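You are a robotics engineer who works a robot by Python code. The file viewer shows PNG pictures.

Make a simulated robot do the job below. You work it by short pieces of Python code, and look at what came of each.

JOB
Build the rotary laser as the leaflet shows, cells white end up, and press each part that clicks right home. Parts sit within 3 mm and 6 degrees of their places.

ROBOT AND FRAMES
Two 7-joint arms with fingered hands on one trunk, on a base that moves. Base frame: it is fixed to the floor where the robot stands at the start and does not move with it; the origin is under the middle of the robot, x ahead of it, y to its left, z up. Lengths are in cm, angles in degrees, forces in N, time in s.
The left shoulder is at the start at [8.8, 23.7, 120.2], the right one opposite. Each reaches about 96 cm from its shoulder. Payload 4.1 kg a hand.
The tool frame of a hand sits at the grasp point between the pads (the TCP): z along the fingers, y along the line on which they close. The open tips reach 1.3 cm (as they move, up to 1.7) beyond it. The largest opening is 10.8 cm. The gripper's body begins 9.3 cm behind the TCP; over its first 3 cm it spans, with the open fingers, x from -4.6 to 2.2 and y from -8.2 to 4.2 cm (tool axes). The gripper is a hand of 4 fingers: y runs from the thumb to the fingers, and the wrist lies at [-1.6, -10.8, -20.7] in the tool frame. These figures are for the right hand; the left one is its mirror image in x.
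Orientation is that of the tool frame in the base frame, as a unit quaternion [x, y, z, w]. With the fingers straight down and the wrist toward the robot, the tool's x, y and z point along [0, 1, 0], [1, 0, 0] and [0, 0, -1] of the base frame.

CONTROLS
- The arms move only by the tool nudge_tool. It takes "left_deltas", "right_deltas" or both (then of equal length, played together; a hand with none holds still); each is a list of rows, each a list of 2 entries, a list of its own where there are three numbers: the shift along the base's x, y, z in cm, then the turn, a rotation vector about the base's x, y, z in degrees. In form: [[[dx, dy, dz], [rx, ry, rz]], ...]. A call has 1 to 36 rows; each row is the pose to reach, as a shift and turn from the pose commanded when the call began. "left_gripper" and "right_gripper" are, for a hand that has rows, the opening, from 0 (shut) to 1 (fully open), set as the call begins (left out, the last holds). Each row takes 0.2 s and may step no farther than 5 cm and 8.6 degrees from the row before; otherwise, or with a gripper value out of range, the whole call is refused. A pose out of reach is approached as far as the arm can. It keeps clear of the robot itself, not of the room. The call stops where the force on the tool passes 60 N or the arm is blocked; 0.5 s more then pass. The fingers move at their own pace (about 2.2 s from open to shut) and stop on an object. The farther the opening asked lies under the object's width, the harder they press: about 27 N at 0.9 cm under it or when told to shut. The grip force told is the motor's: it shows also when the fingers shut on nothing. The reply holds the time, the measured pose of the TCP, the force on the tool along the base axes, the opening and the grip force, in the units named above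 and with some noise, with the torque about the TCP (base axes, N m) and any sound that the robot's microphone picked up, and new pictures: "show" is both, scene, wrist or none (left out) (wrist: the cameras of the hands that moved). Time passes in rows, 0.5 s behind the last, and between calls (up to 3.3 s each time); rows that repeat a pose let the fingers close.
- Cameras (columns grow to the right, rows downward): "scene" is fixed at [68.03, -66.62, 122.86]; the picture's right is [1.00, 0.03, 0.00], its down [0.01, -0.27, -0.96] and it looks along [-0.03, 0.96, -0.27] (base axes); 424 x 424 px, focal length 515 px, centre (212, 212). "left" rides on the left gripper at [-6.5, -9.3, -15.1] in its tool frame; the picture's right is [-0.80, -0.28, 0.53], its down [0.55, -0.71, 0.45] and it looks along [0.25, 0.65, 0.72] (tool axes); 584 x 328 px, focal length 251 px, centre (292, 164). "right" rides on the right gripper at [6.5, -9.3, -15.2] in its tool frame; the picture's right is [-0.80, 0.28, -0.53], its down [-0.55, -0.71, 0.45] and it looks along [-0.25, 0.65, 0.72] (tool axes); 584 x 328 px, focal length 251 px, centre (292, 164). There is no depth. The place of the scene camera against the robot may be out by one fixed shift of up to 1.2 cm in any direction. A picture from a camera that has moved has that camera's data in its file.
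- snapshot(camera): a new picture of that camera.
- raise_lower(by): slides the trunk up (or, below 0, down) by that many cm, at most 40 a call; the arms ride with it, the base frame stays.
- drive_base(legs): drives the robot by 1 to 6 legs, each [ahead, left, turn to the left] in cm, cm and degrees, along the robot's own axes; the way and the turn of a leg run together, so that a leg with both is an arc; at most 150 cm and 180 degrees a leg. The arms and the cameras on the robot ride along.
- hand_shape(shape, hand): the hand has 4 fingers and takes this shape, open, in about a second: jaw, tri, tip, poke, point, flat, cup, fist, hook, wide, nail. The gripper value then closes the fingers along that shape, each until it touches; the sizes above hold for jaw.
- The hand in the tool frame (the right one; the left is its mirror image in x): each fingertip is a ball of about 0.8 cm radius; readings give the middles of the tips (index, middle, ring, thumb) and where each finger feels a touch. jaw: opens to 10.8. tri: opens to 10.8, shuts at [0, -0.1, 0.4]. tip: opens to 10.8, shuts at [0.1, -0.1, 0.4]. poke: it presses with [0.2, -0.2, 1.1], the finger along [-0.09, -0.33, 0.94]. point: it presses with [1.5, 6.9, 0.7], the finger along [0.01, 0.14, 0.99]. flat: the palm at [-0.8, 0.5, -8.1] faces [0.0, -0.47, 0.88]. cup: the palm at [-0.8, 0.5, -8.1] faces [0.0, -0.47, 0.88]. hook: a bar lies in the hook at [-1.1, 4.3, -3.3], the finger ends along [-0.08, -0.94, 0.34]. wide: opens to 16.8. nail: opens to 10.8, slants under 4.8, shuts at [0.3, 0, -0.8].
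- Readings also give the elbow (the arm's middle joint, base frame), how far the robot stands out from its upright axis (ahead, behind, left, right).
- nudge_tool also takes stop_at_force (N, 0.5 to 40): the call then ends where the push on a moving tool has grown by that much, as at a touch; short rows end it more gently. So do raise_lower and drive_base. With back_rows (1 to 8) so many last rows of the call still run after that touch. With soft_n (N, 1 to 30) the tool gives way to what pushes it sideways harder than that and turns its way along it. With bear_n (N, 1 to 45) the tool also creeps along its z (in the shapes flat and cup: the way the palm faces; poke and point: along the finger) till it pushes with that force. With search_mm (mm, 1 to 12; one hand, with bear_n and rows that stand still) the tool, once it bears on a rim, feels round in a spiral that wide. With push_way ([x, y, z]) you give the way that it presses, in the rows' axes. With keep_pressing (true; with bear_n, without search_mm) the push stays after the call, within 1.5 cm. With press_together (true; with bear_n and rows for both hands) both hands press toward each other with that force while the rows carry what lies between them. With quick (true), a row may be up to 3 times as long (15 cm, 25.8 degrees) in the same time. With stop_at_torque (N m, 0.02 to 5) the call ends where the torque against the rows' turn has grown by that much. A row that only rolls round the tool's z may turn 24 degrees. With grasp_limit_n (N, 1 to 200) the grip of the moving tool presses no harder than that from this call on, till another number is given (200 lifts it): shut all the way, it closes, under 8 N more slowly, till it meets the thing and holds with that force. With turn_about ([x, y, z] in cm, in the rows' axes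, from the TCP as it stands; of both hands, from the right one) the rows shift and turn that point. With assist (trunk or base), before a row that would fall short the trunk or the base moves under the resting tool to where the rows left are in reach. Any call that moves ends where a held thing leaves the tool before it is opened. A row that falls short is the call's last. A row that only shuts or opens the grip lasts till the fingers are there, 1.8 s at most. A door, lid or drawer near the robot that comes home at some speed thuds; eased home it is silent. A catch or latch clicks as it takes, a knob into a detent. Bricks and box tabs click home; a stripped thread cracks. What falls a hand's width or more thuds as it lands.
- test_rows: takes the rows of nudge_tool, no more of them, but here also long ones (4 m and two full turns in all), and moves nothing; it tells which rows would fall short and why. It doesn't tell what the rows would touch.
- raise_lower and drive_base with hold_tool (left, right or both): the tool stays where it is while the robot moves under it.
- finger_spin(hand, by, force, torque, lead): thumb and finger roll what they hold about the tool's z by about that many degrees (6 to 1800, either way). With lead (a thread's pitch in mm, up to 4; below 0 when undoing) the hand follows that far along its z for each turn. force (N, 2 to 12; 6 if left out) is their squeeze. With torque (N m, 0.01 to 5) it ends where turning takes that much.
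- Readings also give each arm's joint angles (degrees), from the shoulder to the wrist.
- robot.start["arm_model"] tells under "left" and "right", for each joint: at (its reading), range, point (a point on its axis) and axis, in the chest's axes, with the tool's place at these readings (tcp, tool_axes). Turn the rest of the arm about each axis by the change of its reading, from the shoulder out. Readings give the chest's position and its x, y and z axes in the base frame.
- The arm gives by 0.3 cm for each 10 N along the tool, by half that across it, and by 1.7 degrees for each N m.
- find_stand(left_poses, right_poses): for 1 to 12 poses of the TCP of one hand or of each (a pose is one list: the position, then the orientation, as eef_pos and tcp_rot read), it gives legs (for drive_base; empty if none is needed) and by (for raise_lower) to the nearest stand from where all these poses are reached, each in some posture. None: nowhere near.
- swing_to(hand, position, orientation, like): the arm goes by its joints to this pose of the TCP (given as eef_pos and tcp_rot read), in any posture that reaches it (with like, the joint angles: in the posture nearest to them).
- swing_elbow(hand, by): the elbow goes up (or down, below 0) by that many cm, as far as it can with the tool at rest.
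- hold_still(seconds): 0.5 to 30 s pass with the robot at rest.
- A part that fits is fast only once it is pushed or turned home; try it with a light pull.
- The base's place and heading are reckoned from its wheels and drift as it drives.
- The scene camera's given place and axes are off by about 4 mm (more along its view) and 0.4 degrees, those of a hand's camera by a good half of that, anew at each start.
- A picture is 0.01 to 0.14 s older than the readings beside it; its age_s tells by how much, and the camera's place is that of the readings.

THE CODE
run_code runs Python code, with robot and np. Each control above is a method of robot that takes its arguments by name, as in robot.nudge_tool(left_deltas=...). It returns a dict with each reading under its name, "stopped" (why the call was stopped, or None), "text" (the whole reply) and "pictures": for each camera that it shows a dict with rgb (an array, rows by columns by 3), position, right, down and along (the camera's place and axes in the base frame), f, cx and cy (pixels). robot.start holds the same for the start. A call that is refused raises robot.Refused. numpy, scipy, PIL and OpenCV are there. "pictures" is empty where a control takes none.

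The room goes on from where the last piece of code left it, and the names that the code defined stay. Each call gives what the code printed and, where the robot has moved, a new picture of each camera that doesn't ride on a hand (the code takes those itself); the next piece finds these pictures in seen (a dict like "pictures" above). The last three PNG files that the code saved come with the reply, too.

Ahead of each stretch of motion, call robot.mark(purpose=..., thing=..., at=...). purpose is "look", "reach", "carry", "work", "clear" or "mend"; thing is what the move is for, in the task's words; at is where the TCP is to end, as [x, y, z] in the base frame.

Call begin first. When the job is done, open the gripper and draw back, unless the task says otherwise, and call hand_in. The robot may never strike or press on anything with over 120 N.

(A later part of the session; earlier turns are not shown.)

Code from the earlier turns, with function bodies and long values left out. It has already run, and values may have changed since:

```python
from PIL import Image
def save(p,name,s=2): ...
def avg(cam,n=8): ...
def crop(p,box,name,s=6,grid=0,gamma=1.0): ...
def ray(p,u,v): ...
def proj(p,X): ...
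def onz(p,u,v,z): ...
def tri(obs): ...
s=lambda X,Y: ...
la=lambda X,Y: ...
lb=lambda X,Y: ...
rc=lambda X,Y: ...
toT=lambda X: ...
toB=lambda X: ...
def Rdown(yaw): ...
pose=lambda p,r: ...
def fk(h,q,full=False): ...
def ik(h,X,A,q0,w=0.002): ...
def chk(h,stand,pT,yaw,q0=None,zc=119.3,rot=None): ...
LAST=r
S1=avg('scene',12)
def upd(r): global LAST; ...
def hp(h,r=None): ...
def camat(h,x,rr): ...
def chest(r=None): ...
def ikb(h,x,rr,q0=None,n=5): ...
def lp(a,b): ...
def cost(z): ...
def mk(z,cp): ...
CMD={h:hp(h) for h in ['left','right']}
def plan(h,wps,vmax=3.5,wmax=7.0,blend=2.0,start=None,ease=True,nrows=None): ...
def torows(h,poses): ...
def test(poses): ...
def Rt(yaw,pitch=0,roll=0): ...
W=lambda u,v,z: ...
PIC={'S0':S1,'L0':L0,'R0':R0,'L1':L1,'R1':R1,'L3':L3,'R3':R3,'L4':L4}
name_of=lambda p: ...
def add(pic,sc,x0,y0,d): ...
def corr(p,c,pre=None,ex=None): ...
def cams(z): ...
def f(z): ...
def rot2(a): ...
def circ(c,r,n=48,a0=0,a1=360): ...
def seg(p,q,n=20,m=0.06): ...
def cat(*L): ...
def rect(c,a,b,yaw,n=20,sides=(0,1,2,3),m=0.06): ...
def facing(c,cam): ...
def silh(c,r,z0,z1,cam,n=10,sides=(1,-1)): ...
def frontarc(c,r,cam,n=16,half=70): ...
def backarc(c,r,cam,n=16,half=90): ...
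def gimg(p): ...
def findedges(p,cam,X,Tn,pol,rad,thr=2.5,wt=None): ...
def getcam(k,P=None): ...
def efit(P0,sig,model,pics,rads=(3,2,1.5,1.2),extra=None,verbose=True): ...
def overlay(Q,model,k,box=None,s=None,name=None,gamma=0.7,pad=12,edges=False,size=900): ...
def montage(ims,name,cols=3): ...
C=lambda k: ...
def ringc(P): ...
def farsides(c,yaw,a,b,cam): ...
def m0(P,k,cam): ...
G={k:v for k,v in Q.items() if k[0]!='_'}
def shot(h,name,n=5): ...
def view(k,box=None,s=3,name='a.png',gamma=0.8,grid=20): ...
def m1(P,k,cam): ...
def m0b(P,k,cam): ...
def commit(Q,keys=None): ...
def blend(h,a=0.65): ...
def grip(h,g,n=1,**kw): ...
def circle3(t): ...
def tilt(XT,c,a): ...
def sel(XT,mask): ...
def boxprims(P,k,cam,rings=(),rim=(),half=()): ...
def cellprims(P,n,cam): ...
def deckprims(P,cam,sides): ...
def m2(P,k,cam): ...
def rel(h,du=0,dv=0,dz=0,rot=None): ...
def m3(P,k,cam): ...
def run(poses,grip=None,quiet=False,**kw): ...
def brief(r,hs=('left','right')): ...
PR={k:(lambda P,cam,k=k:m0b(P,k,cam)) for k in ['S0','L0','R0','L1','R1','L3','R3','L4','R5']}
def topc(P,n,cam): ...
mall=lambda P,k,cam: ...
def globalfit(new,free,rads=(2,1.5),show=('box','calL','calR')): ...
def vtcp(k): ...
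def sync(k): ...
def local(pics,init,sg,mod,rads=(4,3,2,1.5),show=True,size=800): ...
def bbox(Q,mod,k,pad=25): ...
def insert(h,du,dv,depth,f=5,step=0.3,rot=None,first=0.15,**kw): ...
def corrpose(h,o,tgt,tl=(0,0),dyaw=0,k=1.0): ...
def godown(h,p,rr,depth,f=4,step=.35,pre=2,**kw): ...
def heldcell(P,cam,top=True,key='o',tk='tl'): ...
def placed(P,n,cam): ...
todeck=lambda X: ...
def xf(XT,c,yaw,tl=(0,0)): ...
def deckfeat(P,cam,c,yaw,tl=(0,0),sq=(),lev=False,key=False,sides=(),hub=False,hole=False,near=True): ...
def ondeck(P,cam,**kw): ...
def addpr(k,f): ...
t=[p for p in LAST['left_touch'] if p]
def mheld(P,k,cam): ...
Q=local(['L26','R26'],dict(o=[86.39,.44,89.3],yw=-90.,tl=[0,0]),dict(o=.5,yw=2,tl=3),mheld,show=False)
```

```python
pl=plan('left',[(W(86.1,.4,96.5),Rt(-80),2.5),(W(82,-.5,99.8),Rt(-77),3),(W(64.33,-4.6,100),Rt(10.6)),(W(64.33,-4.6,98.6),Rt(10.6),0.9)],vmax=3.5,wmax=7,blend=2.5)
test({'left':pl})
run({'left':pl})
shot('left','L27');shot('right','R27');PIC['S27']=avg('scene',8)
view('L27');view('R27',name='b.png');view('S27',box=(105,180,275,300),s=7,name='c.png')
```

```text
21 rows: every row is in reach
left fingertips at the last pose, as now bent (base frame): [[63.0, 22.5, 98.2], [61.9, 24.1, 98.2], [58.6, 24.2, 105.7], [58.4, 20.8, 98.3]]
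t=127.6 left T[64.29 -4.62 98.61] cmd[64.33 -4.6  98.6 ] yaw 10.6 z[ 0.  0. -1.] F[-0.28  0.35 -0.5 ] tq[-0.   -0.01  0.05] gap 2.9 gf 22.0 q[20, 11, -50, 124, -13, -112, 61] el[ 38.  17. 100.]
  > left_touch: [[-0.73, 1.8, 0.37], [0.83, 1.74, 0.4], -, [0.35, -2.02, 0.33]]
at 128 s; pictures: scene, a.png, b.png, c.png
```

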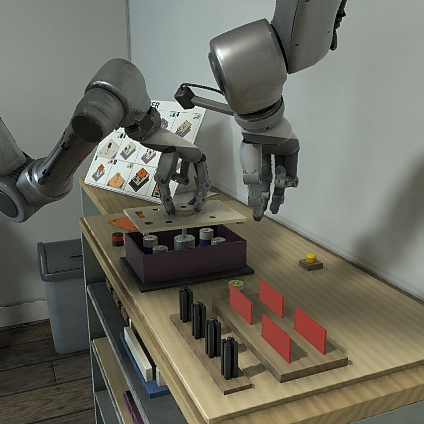

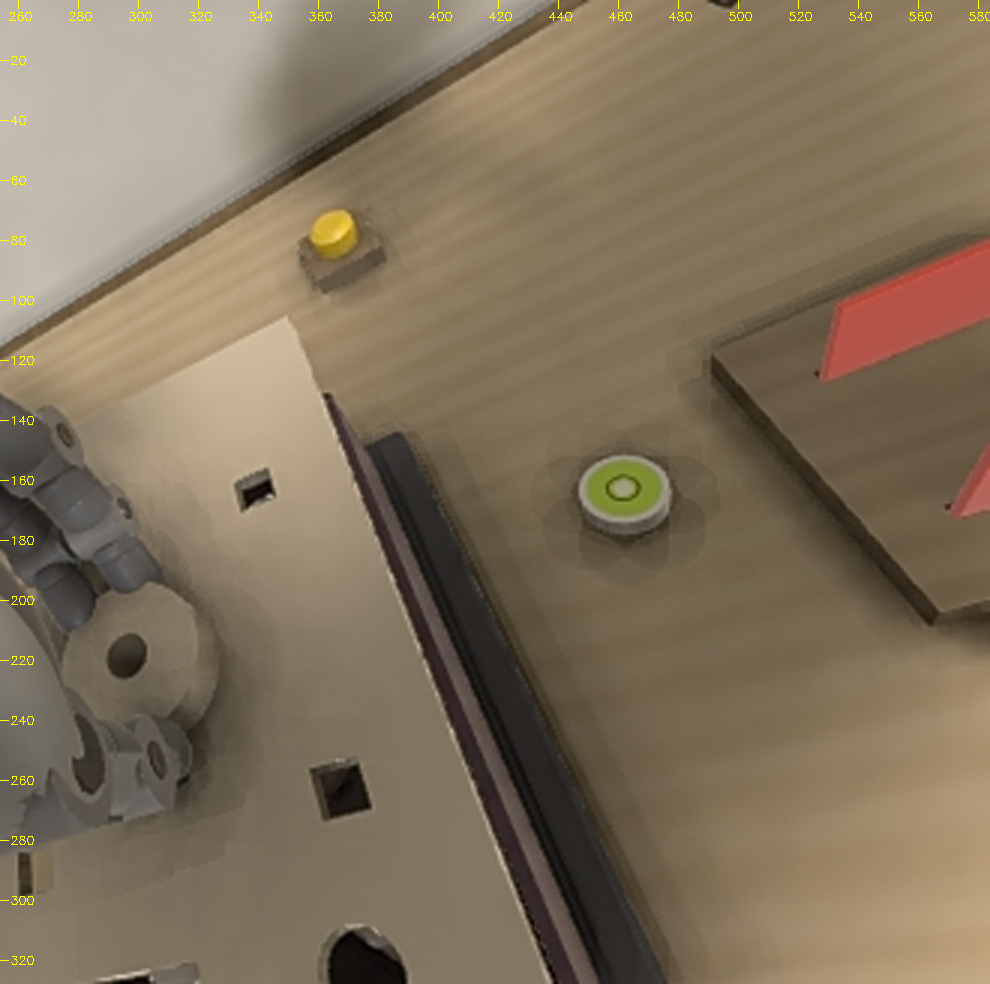

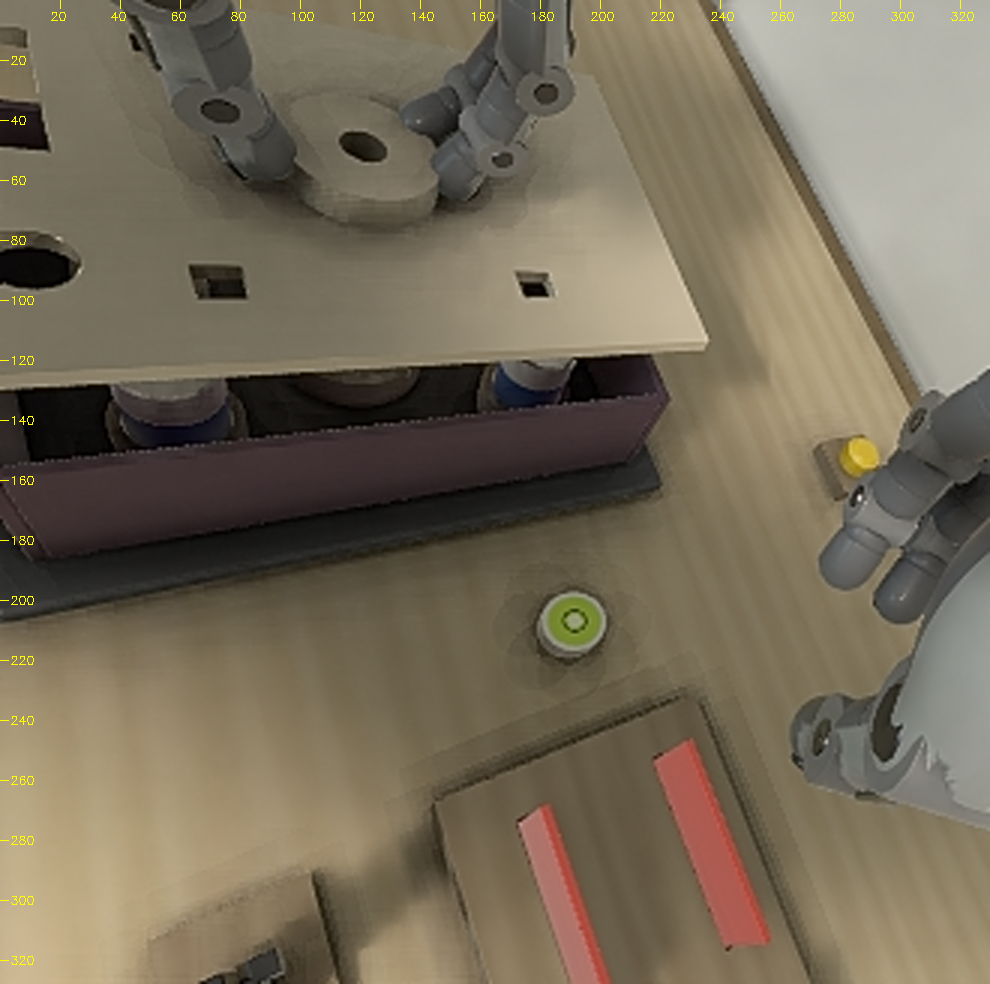

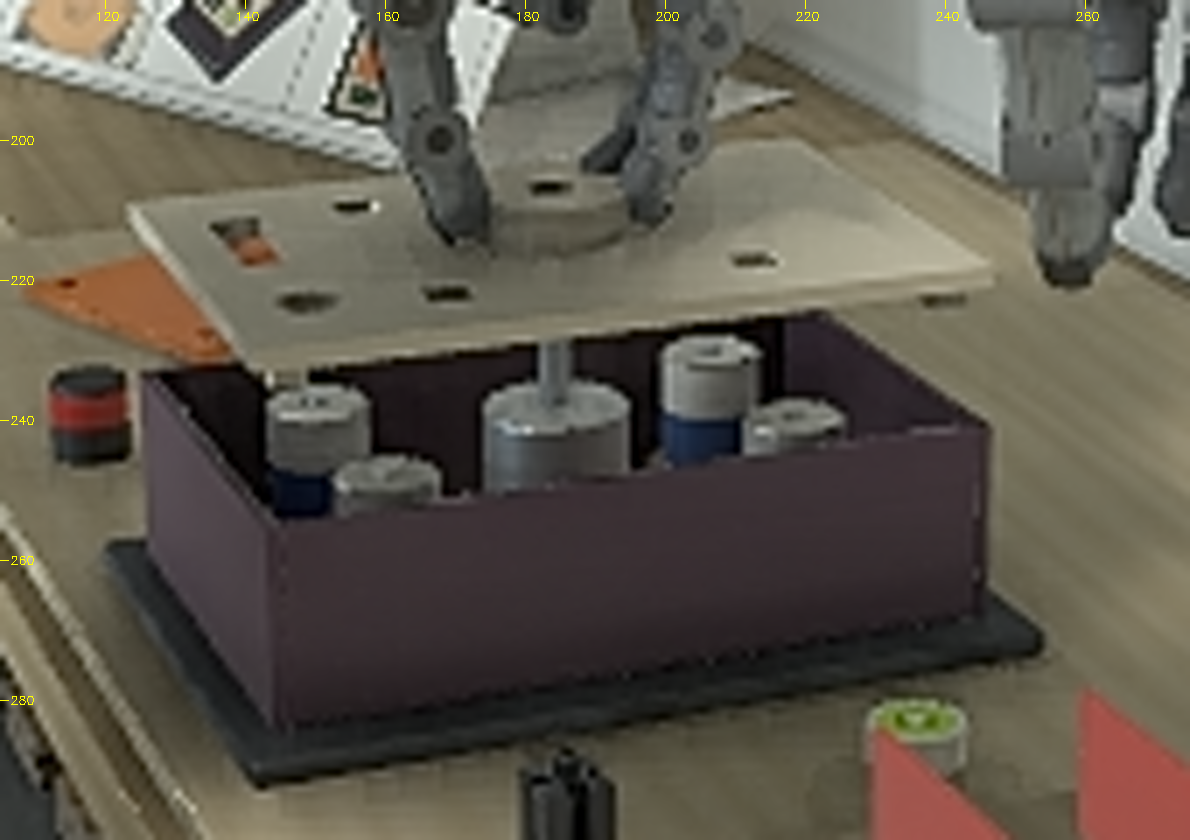

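```python
G.update(mat=np.array([21.4,15.4,87.5]),win=np.array([65.08,70.08,-27.4,-37.8,7.1,91.0,0.4]),rack=np.array([62.7,72.5,-22.2,87.7]))
def matprims(P,cam,sides):
    b=P['box'];m=P['mat'];c=np.array([b[0],b[1],m[2]]);fs=farsides(c,0,m[0],m[1],cam);L=[]
    for i in sides: L.append(('mat',rect([b[0],b[1],m[2] if i in fs else P['zt']],m[0],m[1],b[2],18,(i,),m=.1),-1))
    return L
RED=(1,-.6,-.6)
def winc(P,n): w=P['win'];return np.array([w[0] if n in(1,3) else w[1],w[2] if n in(1,2) else w[3],w[5]])
def winprims(P,cam,ns):
    L=[];w=P['win']
    for n in ns:
        c=winc(P,n);fs=farsides(c,0,w[6],w[4],cam);d=toT(cam['position'])-c
        L.append(('wt',rect(c,w[6],w[4],0,10,[i for i in fs if i in(0,2)]),1,RED))
        su=np.sign(d[0]);sv=np.sign(d[1])
        # the two vertical silhouette edges
        for (a,b_,up) in [(su,-sv,su*sv<0),(-su,sv,su*sv>0)]:
            p=c+[a*w[6]/2,b_*w[4]/2,0];q=p-[0,0,3.0]
            L.append(('wv',seg(q,p,5,.1) if up else seg(p,q,5,.1),0))
    return L
levp=lambda P:[('lev',circ([*P['lev'],P['ldim'][1]],P['ldim'][0],16),-1,(0,0,-1))]
MS={'L4':(1,2),'R7':(1,),'L7':(1,),'L9':(1,),'R10':(3,),'L10':(2,),'R13':(2,),'L13':(1,2),'R15':(1,),'R23':(3,),'L23':(0,1),'R3':(3,),'R0':(3,),'R1':(3,)}
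WS={'L0':(1,2,3,4),'R0':(1,2,3,4),'R1':(1,2,3,4),'R3':(1,2),'R5':(2,),'R23':(2,),'S0':(1,2,3,4)}
mm=lambda P,k,cam:matprims(P,cam,MS.get(k,()))+winprims(P,cam,WS.get(k,()))
Q=efit(G,dict(mat=[1,1,.3],win=[.3,.3,.3,.3,.3,.2,.1]),mm,sorted(set(MS)|set(WS)),rads=(4,3,2,1.5));commit(Q,['mat','win'])
montage([overlay(Q,mm,k,size=600) for k in ['R23','L13','R3','L0','S0','L23']],'a.png')
```

```text
edges 638 median |res| px 0.18
   mat [21.45 15.91 87.34] +- [0.02 0.01 0.11]
   win [ 64.86  69.87 -27.4  -37.83   7.07  91.15   0.29] +- [0.01 0.01 0.01 0.02 0.02 0.02 0.02]
at 128 s; pictures: a.png
```

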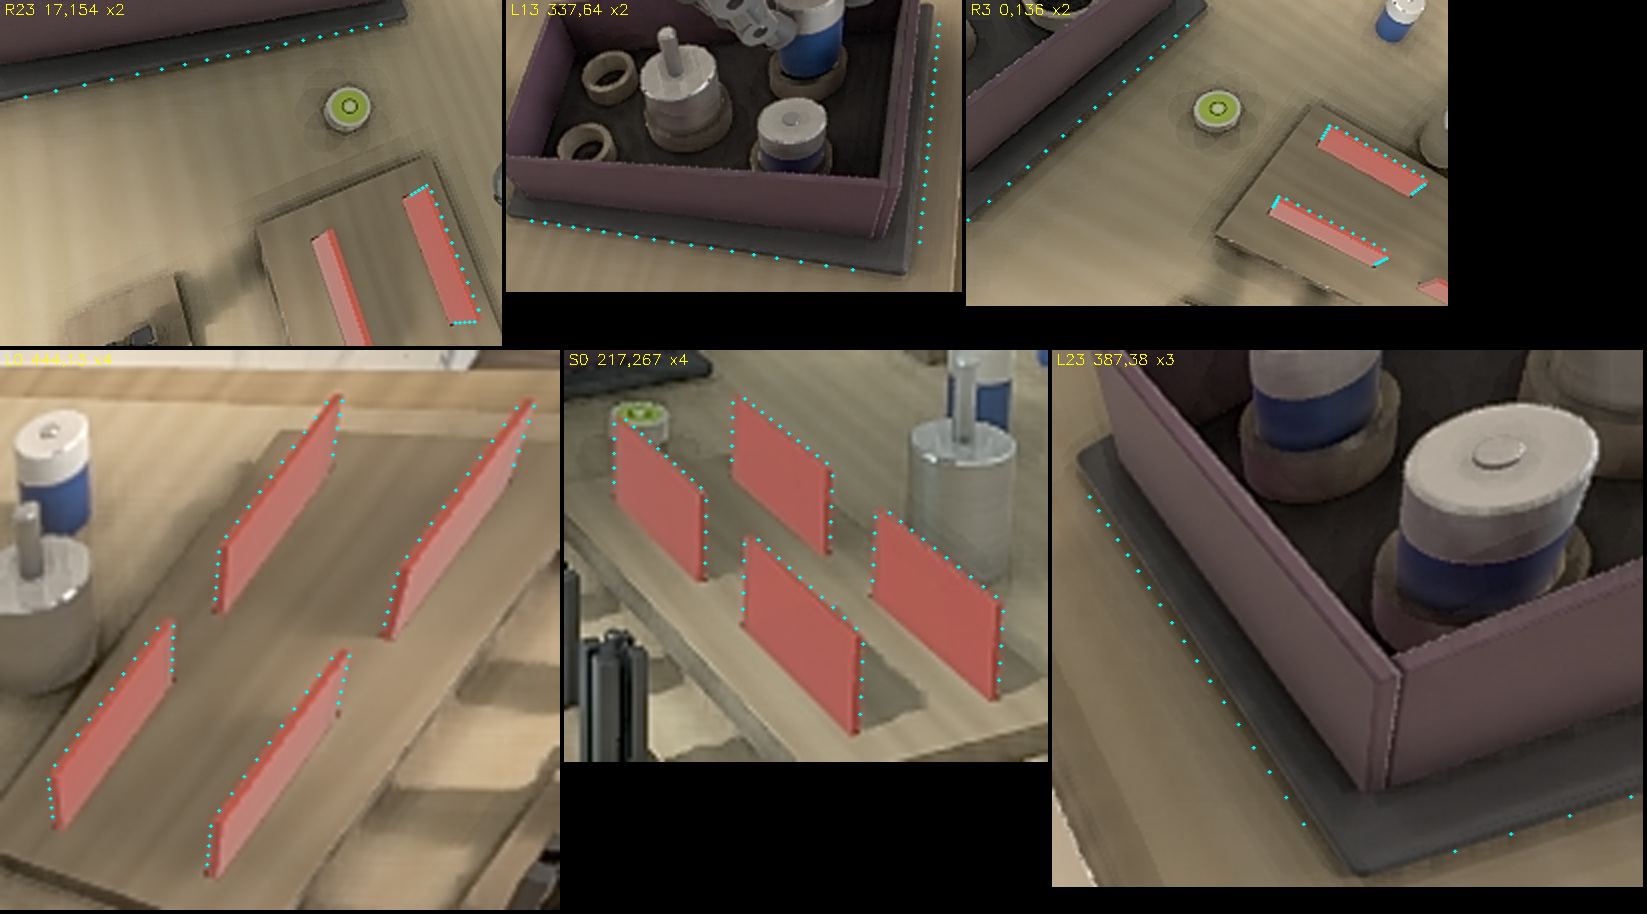

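```python
def rimp(P,sides,inner=False,pol=0):
    d=.8 if inner else 0
    return [('rim',rect([*P['box'][:2],P['bdim'][2]],P['bdim'][0]-d,P['bdim'][1]-d,P['box'][2],20,sides),pol)]
for k in ['R23','R5','R3']: addpr(k,lambda P,cam,k=k:winprims(P,cam,WS[k]))
PR['R27']=lambda P,cam:levp(P)+winprims(P,cam,(1,2))+matprims(P,cam,(3,))+rimp(P,(3,),True)
PR['L27']=lambda P,cam:levp(P)+winprims(P,cam,(2,))+matprims(P,cam,(3,))
def mheld(P,k,cam):
    o=P['o'];a=(P,cam,o,P['yw'],P['tl'])
    if k[0]=='L':return deckfeat(*a,sq=('FR','NR'),hole=True,sides=(3,))
    if k[0]=='R':return deckfeat(*a,sq=('FR','NR'),lev=True,hole=True,sides=(0,))+[('lo',xf(rect([0,0,-P['th']],19,13,0,18,(3,)),o,P['yw'],P['tl']),1)]
    if k[0]=='S':return deckfeat(*a,hole=True,sides=(1,2))+[('lo',xf(rect([0,0,-P['th']],19,13,0,18,(3,)),o,P['yw'],P['tl']),1)]
Q=local(['L27','R27','S27'],dict(o=[64.33,-4.6,97.1],yw=0.,tl=[0,0],th=.4),dict(o=.5,yw=2,tl=3,th=.1),mheld)
print(toT(vtcp('L27')[0]),G['box'])
X,e=tri([(C('R23'),362/3,210/3),(C('L13'),254+490/3,240/3),(C('R20'),650/3,495/3)]);print('shaft',toT(X),e)
```

```text
edges 273 median |res| px 0.13
   o [64.33 -4.63 97.07] +- [0.03 0.02 0.02]
   yw -0.57 +- 0.11
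   tl [ 0.44 -0.95] +- [0.16 0.23]
   th 0.58 +- 0.03
   exL27 [ 0.02  0.   -0.04 -0.02  0.04 -0.08] +- [0.04 0.04 0.04 0.1  0.09 0.08]
   exR27 [-0.04 -0.06 -0.05  0.03 -0.05  0.04] +- [0.05 0.05 0.04 0.08 0.09 0.07]
[64.38 -4.67 98.65] [64.33 -4.59  0.  ]
shaft [64.34 -4.6  95.63] [array([-0.3,  0.2]), array([0.1, 0. ]), array([ 0.7, -0.3])]
at 128 s; pictures: none, as the robot has not moved
```

```python
def montage(ims,name,cols=3):
    rows=[]
    for i in range(0,len(ims),cols):
        r=ims[i:i+cols];h=max(a.shape[0] for a in r)
        rows.append(np.hstack([np.pad(a,((0,h-a.shape[0]),(0,4),(0,0))) for a in r]))
    w=max(a.shape[1] for a in rows)
    im=Image.fromarray(np.vstack([np.pad(a,((0,4),(0,w-a.shape[1]),(0,0))) for a in rows]))
    if max(im.size)>1900: im=im.resize([int(x*1900/max(im.size)) for x in im.size],Image.LANCZOS)
    im.save(name)
sync('L27')
robot.mark(purpose="work",thing="the deck",at=W(64.35,-4.6,94.6).tolist())
p,rr=corrpose('left',Q['o'],[64.34,-4.6,96.7],Q['tl'],dyaw=-Q['yw'],k=0.9)
godown('left',p,rr,2.75,f=5,step=.45)
shot('left','L28');shot('right','R28');PIC['S28']=avg('scene',8);PR['L28']=PR['L27'];PR['R28']=PR['R27']
z0=hp('left')[0][2]-1.55
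Q=local(['L28','R28','S28'],dict(o=[64.33,-4.6,z0],yw=0.,tl=[0,0],th=.58),dict(o=.5,yw=2,tl=3),mheld)
```

```text
sync left [ 0.05 -0.07  0.05] [ 0.15 -0.38 -0.15]
t=129.9 left T[64.31 -4.38 95.5 ] cmd[64.38 -4.61 95.54] yaw 11.3 z[ 0.01 -0.01 -1.  ] F[ 0.41  0.91 -0.9 ] tq[-0.01  0.    0.  ] gap 2.85 gf 20.9 q[17, 12, -50, 121, -14, -106, 62] el[36. 18. 99.]
  > left_touch: [[-0.79, 1.85, 0.41], [0.87, 1.71, 0.45], -, [0.25, -1.9, 0.29]]
edges 269 median |res| px 0.13
   o [64.42 -4.48 93.9 ] +- [0.03 0.02 0.02]
   yw -0.26 +- 0.11
   tl [0.79 0.27] +- [0.17 0.2 ]
   exL28 [ 0.03 -0.13  0.03  0.06  0.02 -0.06] +- [0.04 0.04 0.04 0.1  0.09 0.08]
   exR28 [-0.04 -0.06 -0.04  0.02 -0.06  0.03] +- [0.05 0.05 0.04 0.09 0.09 0.07]
at 130 s; pictures: scene, a.png
```

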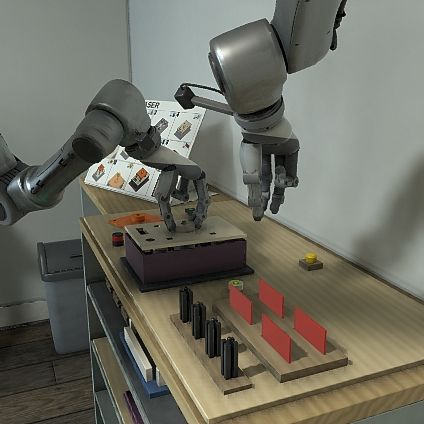

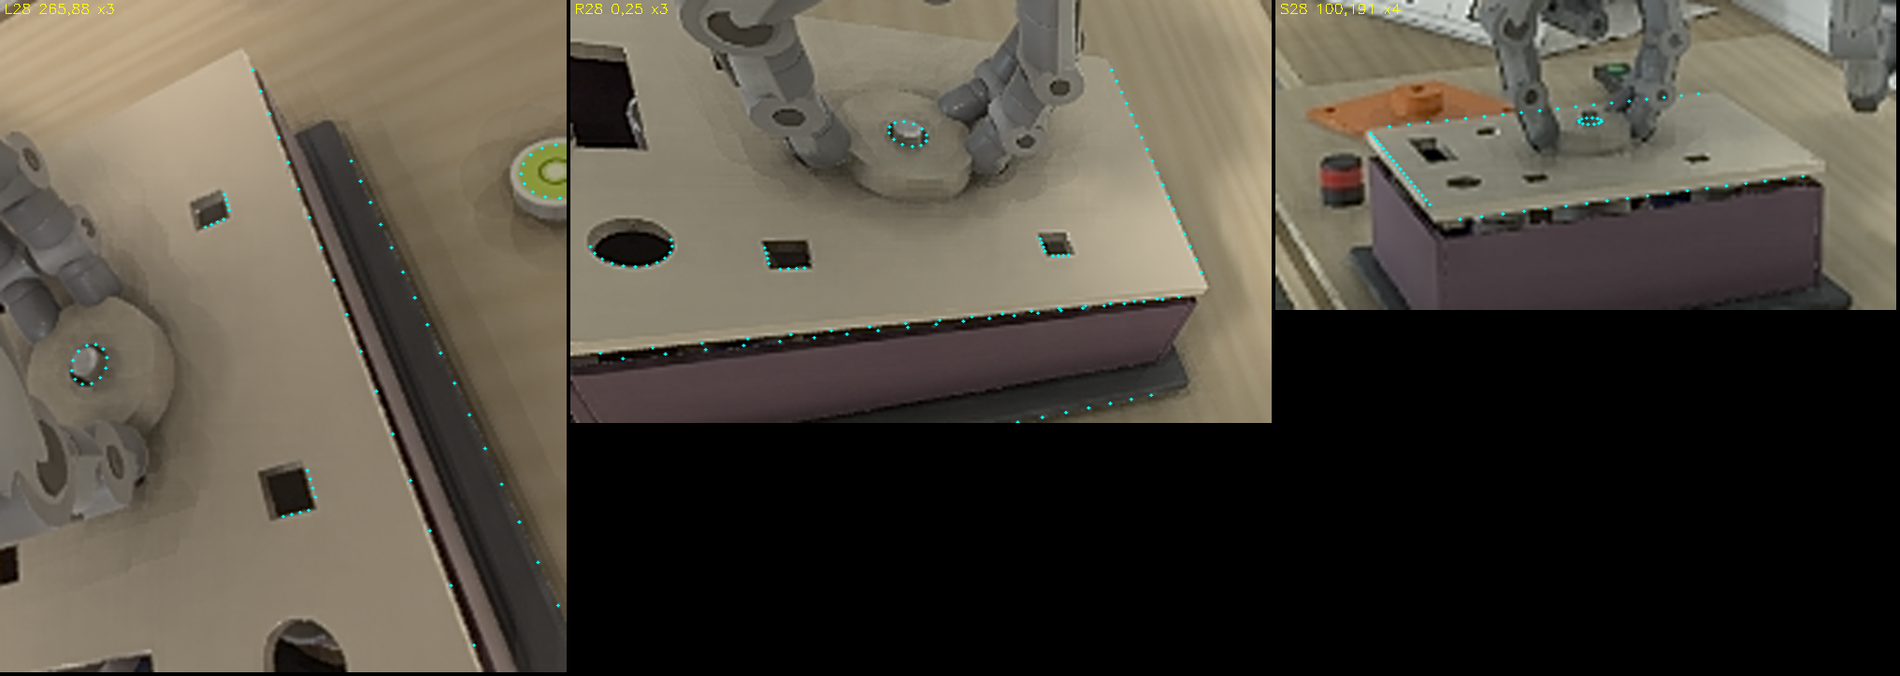

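```python
sync('L28')
p,rr=corrpose('left',Q['o'],[64.33,-4.59,93.85],Q['tl'],dyaw=-Q['yw'],k=0.9)
godown('left',p,rr,1.3,f=6,step=.2,pre=3)
shot('left','L29');shot('right','R29');PIC['S29']=avg('scene',8);PR['L29']=PR['L27'];PR['R29']=lambda P,cam:PR['R27'](P,cam)[:-1]
z0=hp('left')[0][2]-1.6
Q=local(['L29','R29','S29'],dict(o=[64.33,-4.6,z0],yw=0.,tl=[0,0],th=.58),dict(o=.5,yw=2,tl=3),mheld)
```

```text
sync left [0.05 0.15 0.01] [0.06 0.08 0.16]
t=132.3 left T[64.2  -4.62 94.87] cmd[64.17 -4.62 94.95] yaw 11.3 z[ 0.02 -0.01 -1.  ] F[ 1.93 -0.09 -2.5 ] tq[-0.04 -0.02 -0.02] gap 2.86 gf 20.6 q[17, 12, -51, 121, -15, -105, 63] el[35. 19. 98.]
  > left_touch: [[-0.69, 1.8, 0.48], [0.91, 1.9, 0.38], -, [0.32, -1.88, 0.26]]
  > heard: snap
  > stopped in row 10 (left hand): the force on the tool changed by as much as was asked; the commanded pose now lies on the row's line, as far along as the tool got
edges 255 median |res| px 0.12
   o [64.34 -4.61 93.25] +- [0.03 0.02 0.02]
   yw 0.08 +- 0.11
   tl [-0.02 -0.05] +- [0.17 0.19]
   exL29 [-0.04 -0.04  0.02  0.01 -0.02 -0.02] +- [0.04 0.04 0.04 0.1  0.1  0.08]
   exR29 [-0.03 -0.05 -0.    0.05 -0.04  0.02] +- [0.05 0.05 0.04 0.09 0.09 0.07]
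at 132 s; pictures: scene, a.png
```

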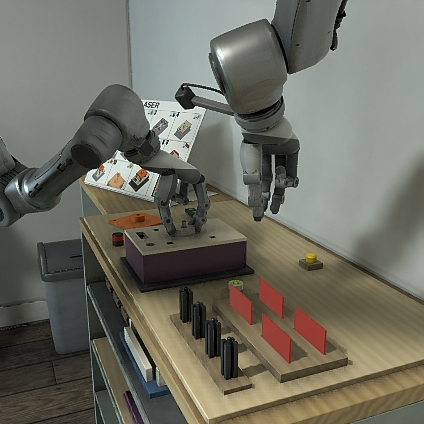

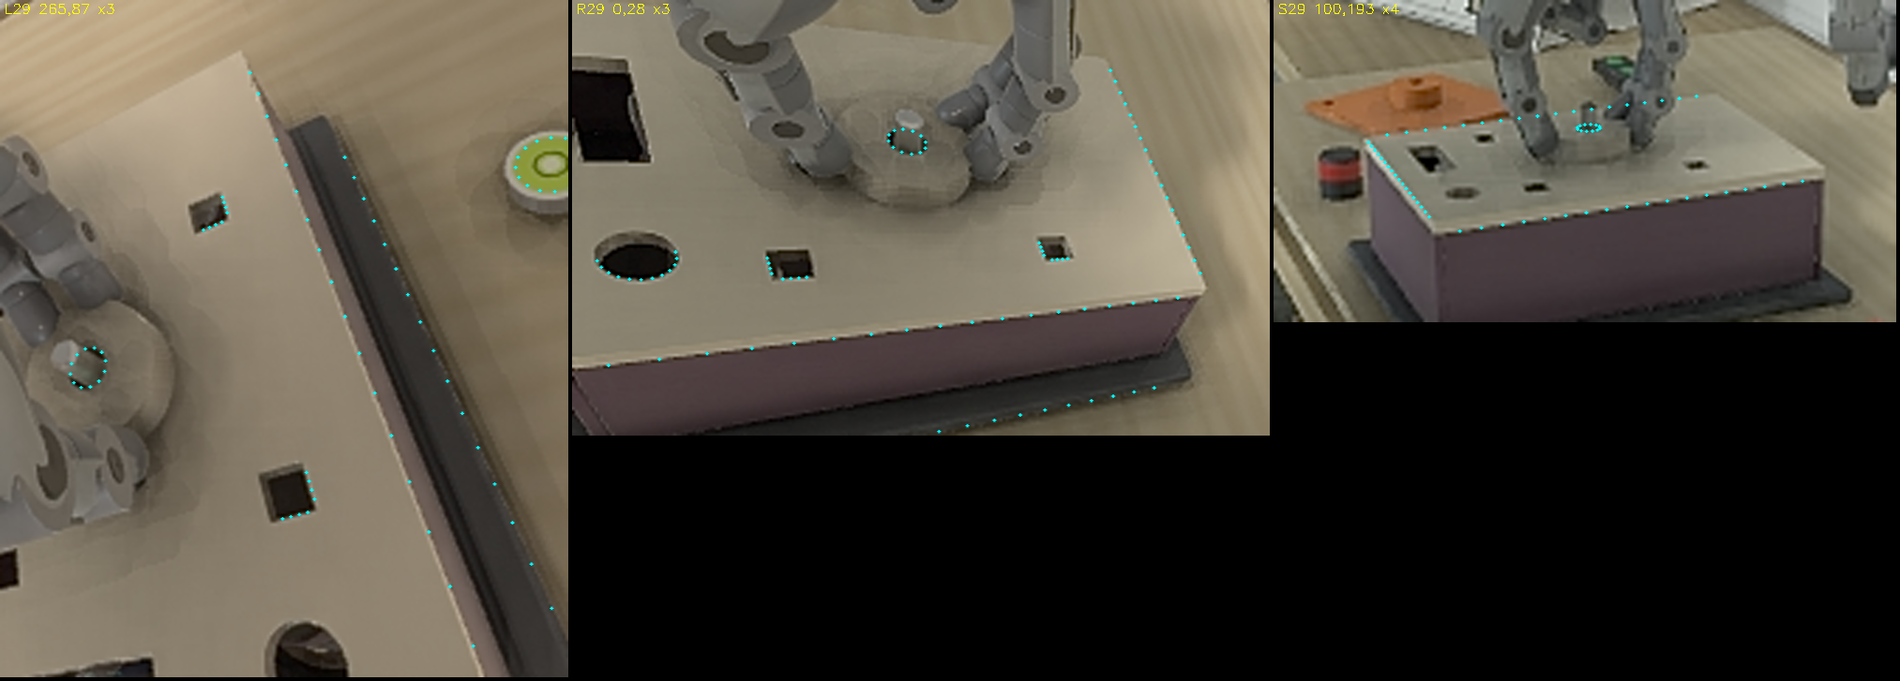

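```python
def zfit(tag):
    shot('right','R'+tag);PR['R'+tag]=PR['R29']
    return local(['R'+tag],dict(o=[64.34,-4.61,93.25],yw=0.05,tl=[0,0],th=.58),dict(o=[.01,.01,.5]),mheld,show=False)
run({'left':[rel('left',0,0,-z) for z in (.25,.5,.75,.75)]},stop_at_force=22)
Q=zfit('30')
z0=hp('left')[0][2]
run({'left':[rel('left',0,0,z) for z in np.linspace(.3,1.15,5)]},stop_at_force=30) if False else None
```

```text
t=133.7 left T[64.34 -4.6  94.67] cmd[64.17 -4.62 94.2 ] yaw 11.1 z[ 0.02 -0.01 -1.  ] F[ 0.72  1.87 16.9 ] tq[-0.07  0.22 -0.17] gap 3.05 gf 22.0 q[17, 12, -51, 120, -15, -104, 63] el[35. 19. 98.]
  > left_touch: [[-0.66, 1.99, 0.64], [0.87, 1.72, 0.39], -, [0.02, -2.23, 0.61]]
edges 133 median |res| px 0.11
   o [64.34 -4.61 93.24] +- [0.01 0.01 0.04]
   exR30 [-0.01 -0.08  0.06  0.05 -0.03  0.02] +- [0.05 0.05 0.04 0.08 0.09 0.06]
at 134 s; pictures: scene
```

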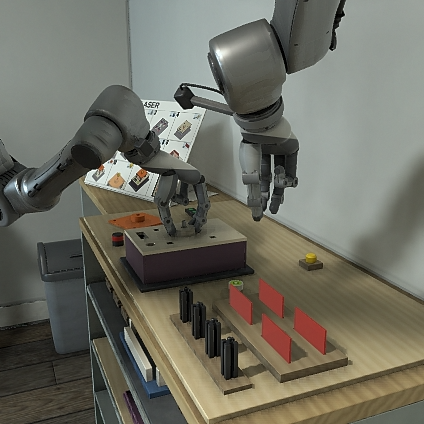

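```python
run({'left':[rel('left',0.03,0,z) for z in (.35,.7,.9,.9)]})
Q=zfit('31')
```

```text
t=134.9 left T[64.39 -4.56 94.8 ] cmd[64.2  -4.62 95.1 ] yaw 11.2 z[ 0.02 -0.01 -1.  ] F[ 2.06 -3.   -2.7 ] tq[-0.    0.04 -0.04] gap 2.9 gf 21.6 q[16, 12, -51, 121, -15, -105, 63] el[35. 19. 98.]
  > left_touch: [[-0.72, 1.73, 0.43], [0.86, 1.61, 0.42], -, [0.35, -1.94, 0.24]]
edges 134 median |res| px 0.12
   o [64.34 -4.61 93.23] +- [0.01 0.01 0.04]
   exR31 [ 0.    0.03 -0.03 -0.04 -0.01 -0.02] +- [0.05 0.05 0.04 0.08 0.09 0.06]
at 135 s; pictures: scene
```

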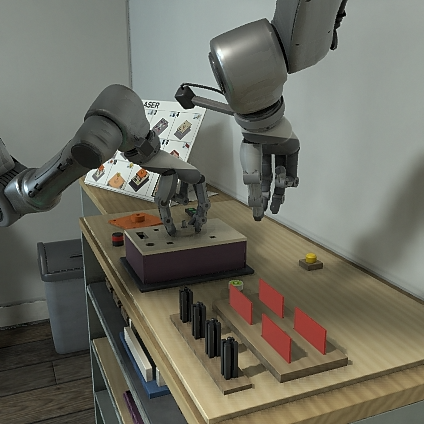

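```python
G['dk0']=np.array([64.34,-4.60,93.24,0.03])
X,e=tri([(C('L4'),280+376/4,1221/4),(C('R13'),225/3,190/3),(C('R20'),220/3,55/3),(C('L13'),254+738/3,889/3)]);print('head top',toT(X),e)
for nm,o in dict(kb1=[('L3',750/2,240/2),('L1',698/2,603/2),('R20',785/3,35/3)],kb2=[('L3',780/2,221/2),('L1',720/2,591/2),('R20',794/3,66/3)],cap=[('R18',592/3,775/3),('R19',727/3,908/3),('R5',427/3,192/3)]).items():
    X,e=tri([(C(k),u,v) for k,u,v in o]);print(nm,toT(X),e)
for u,v in [(853,302),(978,371),(878,473),(771,388)]:print('roof hole',toT(onz(C('L3'),u/2,v/2,87.2)))
for u,v in [(852,283),(1013,369),(884,498),(750,390)]:print('roof corner',toT(onz(C('L3'),u/2,v/2,87.2)))
ims=[crop(PIC['L3'],(355,90,415,145),'a.png',10,gamma=.6),crop(PIC['R20'],(235,0,290,45),'a.png',11,gamma=.6),crop(S1,(175,200,210,225),'a.png',16,gamma=.6),crop(PIC['R13'],(45,42,105,102),'a.png',10,gamma=.6),crop(PIC['L10'],(320,62,365,105),'a.png',13,gamma=.7),crop(S1,(222,272,252,297),'a.png',19,gamma=.7)]
montage(ims,'a.png')
```

```text
head top [55.68 12.61 88.91] [array([-0.4,  0.1]), array([-0.2,  0.5]), array([ 0.8, -0.1]), array([ 0.5, -0.4])]
kb1 [77.37 27.43 88.12] [array([ 0. , -0.3]), array([-0.2, -0.1]), array([-0.4,  0.1])]
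kb2 [77.42 24.88 88.19] [array([ 0. , -0.1]), array([-0.1,  0. ]), array([-0.1,  0.1])]
cap [ 86.   -13.58  88.7 ] [array([-0.4,  0.8]), array([-0.6,  0.4]), array([ 0.8, -0.2])]
roof hole [68.82 24.08 87.2 ]
roof hole [61.34 21.08 87.2 ]
roof hole [58.31 28.47 87.2 ]
roof hole [65.79 31.44 87.2 ]
roof corner [70.16 23.4  87.2 ]
roof corner [60.69 19.71 87.2 ]
roof corner [57.   28.89 87.2 ]
roof corner [66.33 32.75 87.2 ]
at 135 s; pictures: a.png
```

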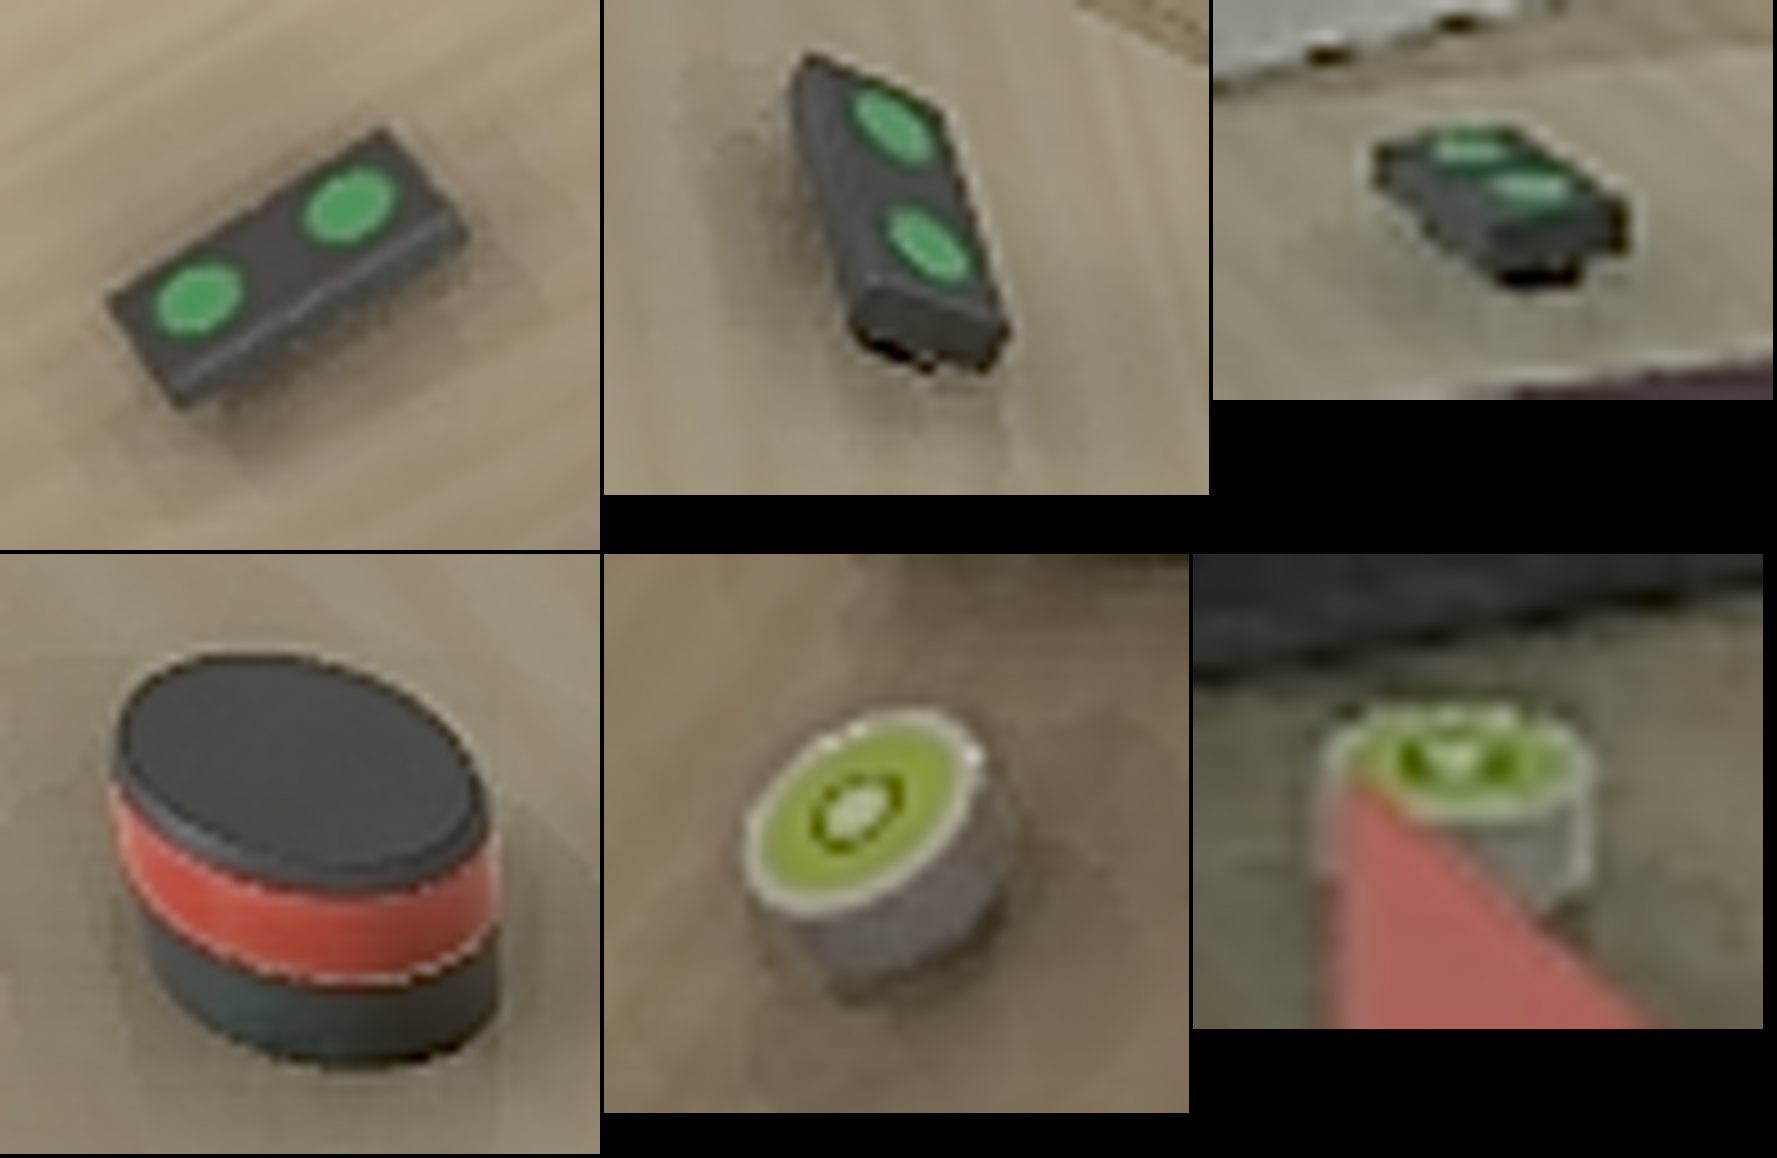

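```python
def headp(P,cam,o,tl=(0,0),bottom=True,top=True):
    r_,H,z1,z2=P['hd'];o=np.array(o,float);L=[]
    if top:L.append(('ht',tilt(backarc(o+[0,0,H],r_,cam,12,80),o,tl),-1))
    L+=[('hr1',tilt(frontarc(o+[0,0,z1],r_,cam,12,65),o,tl),1,RED),('hr2',tilt(frontarc(o+[0,0,z2],r_,cam,12,65),o,tl),1,tuple(-np.array(RED)))]
    if bottom:L.append(('hb',tilt(frontarc(o,r_,cam,14,80),o,tl),-1))
    return L
G.update(head=np.array([55.68,12.61]),hd=np.array([1.2,2.25,1.0,1.85]))
mm=lambda P,k,cam:headp(P,cam,[*P['head'],P['zt']])
Q=efit(G,dict(head=.3,hd=[.2,.2,.3,.3]),mm,['L4','R13','R20','S0'],rads=(2.5,2,1.5));commit(Q,['head','hd'])
montage([overlay(Q,mm,k,size=450) for k in ['L4','R13','R20','S0']],'b.png',4)
robot.mark(purpose="clear",thing="the deck",at=W(64.3,-4.6,98).tolist())
CMD['left']=(CMD['left'][0],CMD['left'][1])
run({'left':[rel('left',0.05,0,-.1)]*3},grip={'left':0.42})
CMD['left']=hp('left')
c0=toT(CMD['left'][0])
pl=plan('left',[(W(c0[0],c0[1],98.3),Rt(10),2),(W(56.2,11.6,97),Rt(-45)),(W(*G['head'],91.6),Rt(-48),1.8)],vmax=4,wmax=8,blend=2.2)
test({'left':pl})
```

```text
edges 187 median |res| px 0.24
   head [55.7  12.54] +- [0.01 0.02]
   hd [1.17 2.29 0.98 2.21] +- [0.01 0.03 0.02 0.02]
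t=136.1 left T[64.13 -4.45 94.88] cmd[64.25 -4.62 95.  ] yaw 11.5 z[ 0.02 -0.   -1.  ] F[-0.51  0.34  0.3 ] tq[-0.02 -0.01 -0.01] gap 4.53 gf 0.1 q[16, 12, -51, 121, -15, -105, 63] el[35. 19. 98.]
  > left_mean force: [0.78, -1.0, -0.36]
14 rows: every row is in reach
left fingertips at the last pose, as now bent (base frame): [[48.4, 32.0, 91.2], [49.1, 33.8, 91.2], [46.6, 37.0, 98.3], [43.2, 35.7, 91.3]]
at 136 s; pictures: scene, b.png
```

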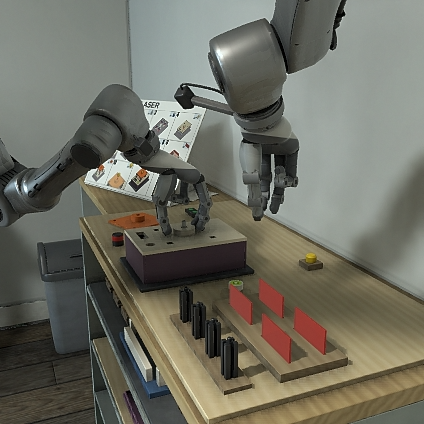

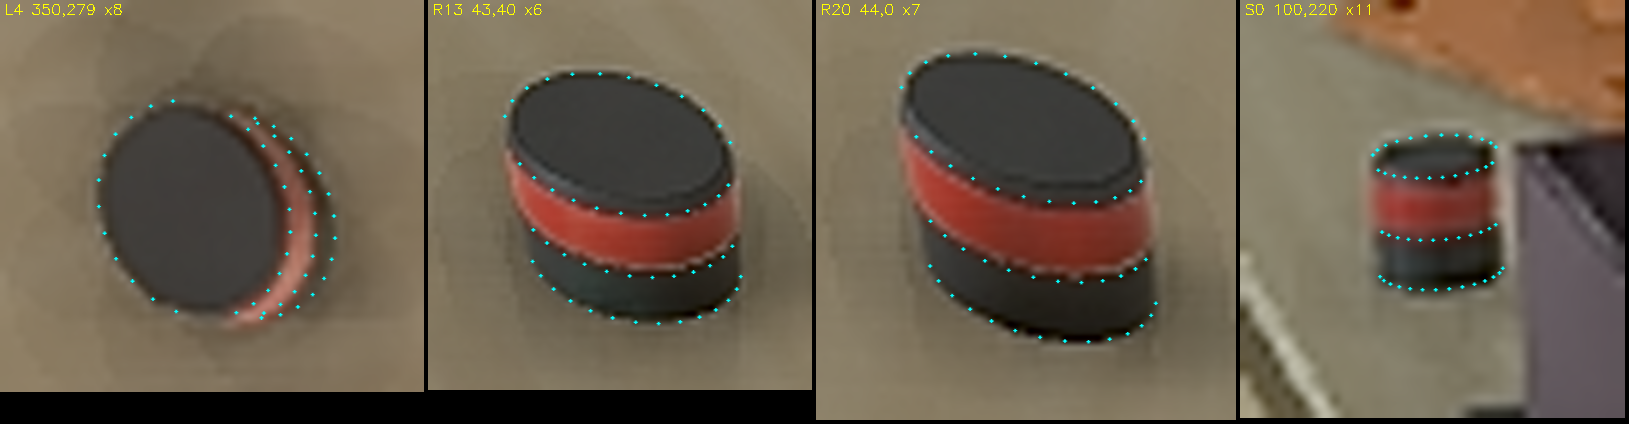

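```python
robot.mark(purpose="reach",thing="the laser head",at=W(*G['head'],88.9).tolist())
run({'left':pl[:3]+pl[3:]},grip={'left':0.40})
shot('left','L32');view('L32',name='b.png')
PR['L32']=lambda P,cam:headp(P,cam,[*P['head'],P['zt']])+matprims(P,cam,(1,))
Q=local(['L32'],{},{},lambda P,k,cam:[])
```

```text
t=139.8 left T[55.87 12.55 91.56] cmd[55.7  12.54 91.6 ] yaw -47.6 z[-0.   -0.01 -1.  ] F[0.17 0.14 0.5 ] tq[-0.01  0.    0.03] gap 4.36 gf 0.1 q[-2, 54, -33, 138, 37, -60, 8] el[ 23.  44. 110.]
edges 58 median |res| px 0.26
   exL32 [-0.05 -0.03  0.11 -0.01 -0.03  0.  ] +- [0.04 0.05 0.06 0.1  0.11 0.12]
at 140 s; pictures: scene, b.png, a.png
```

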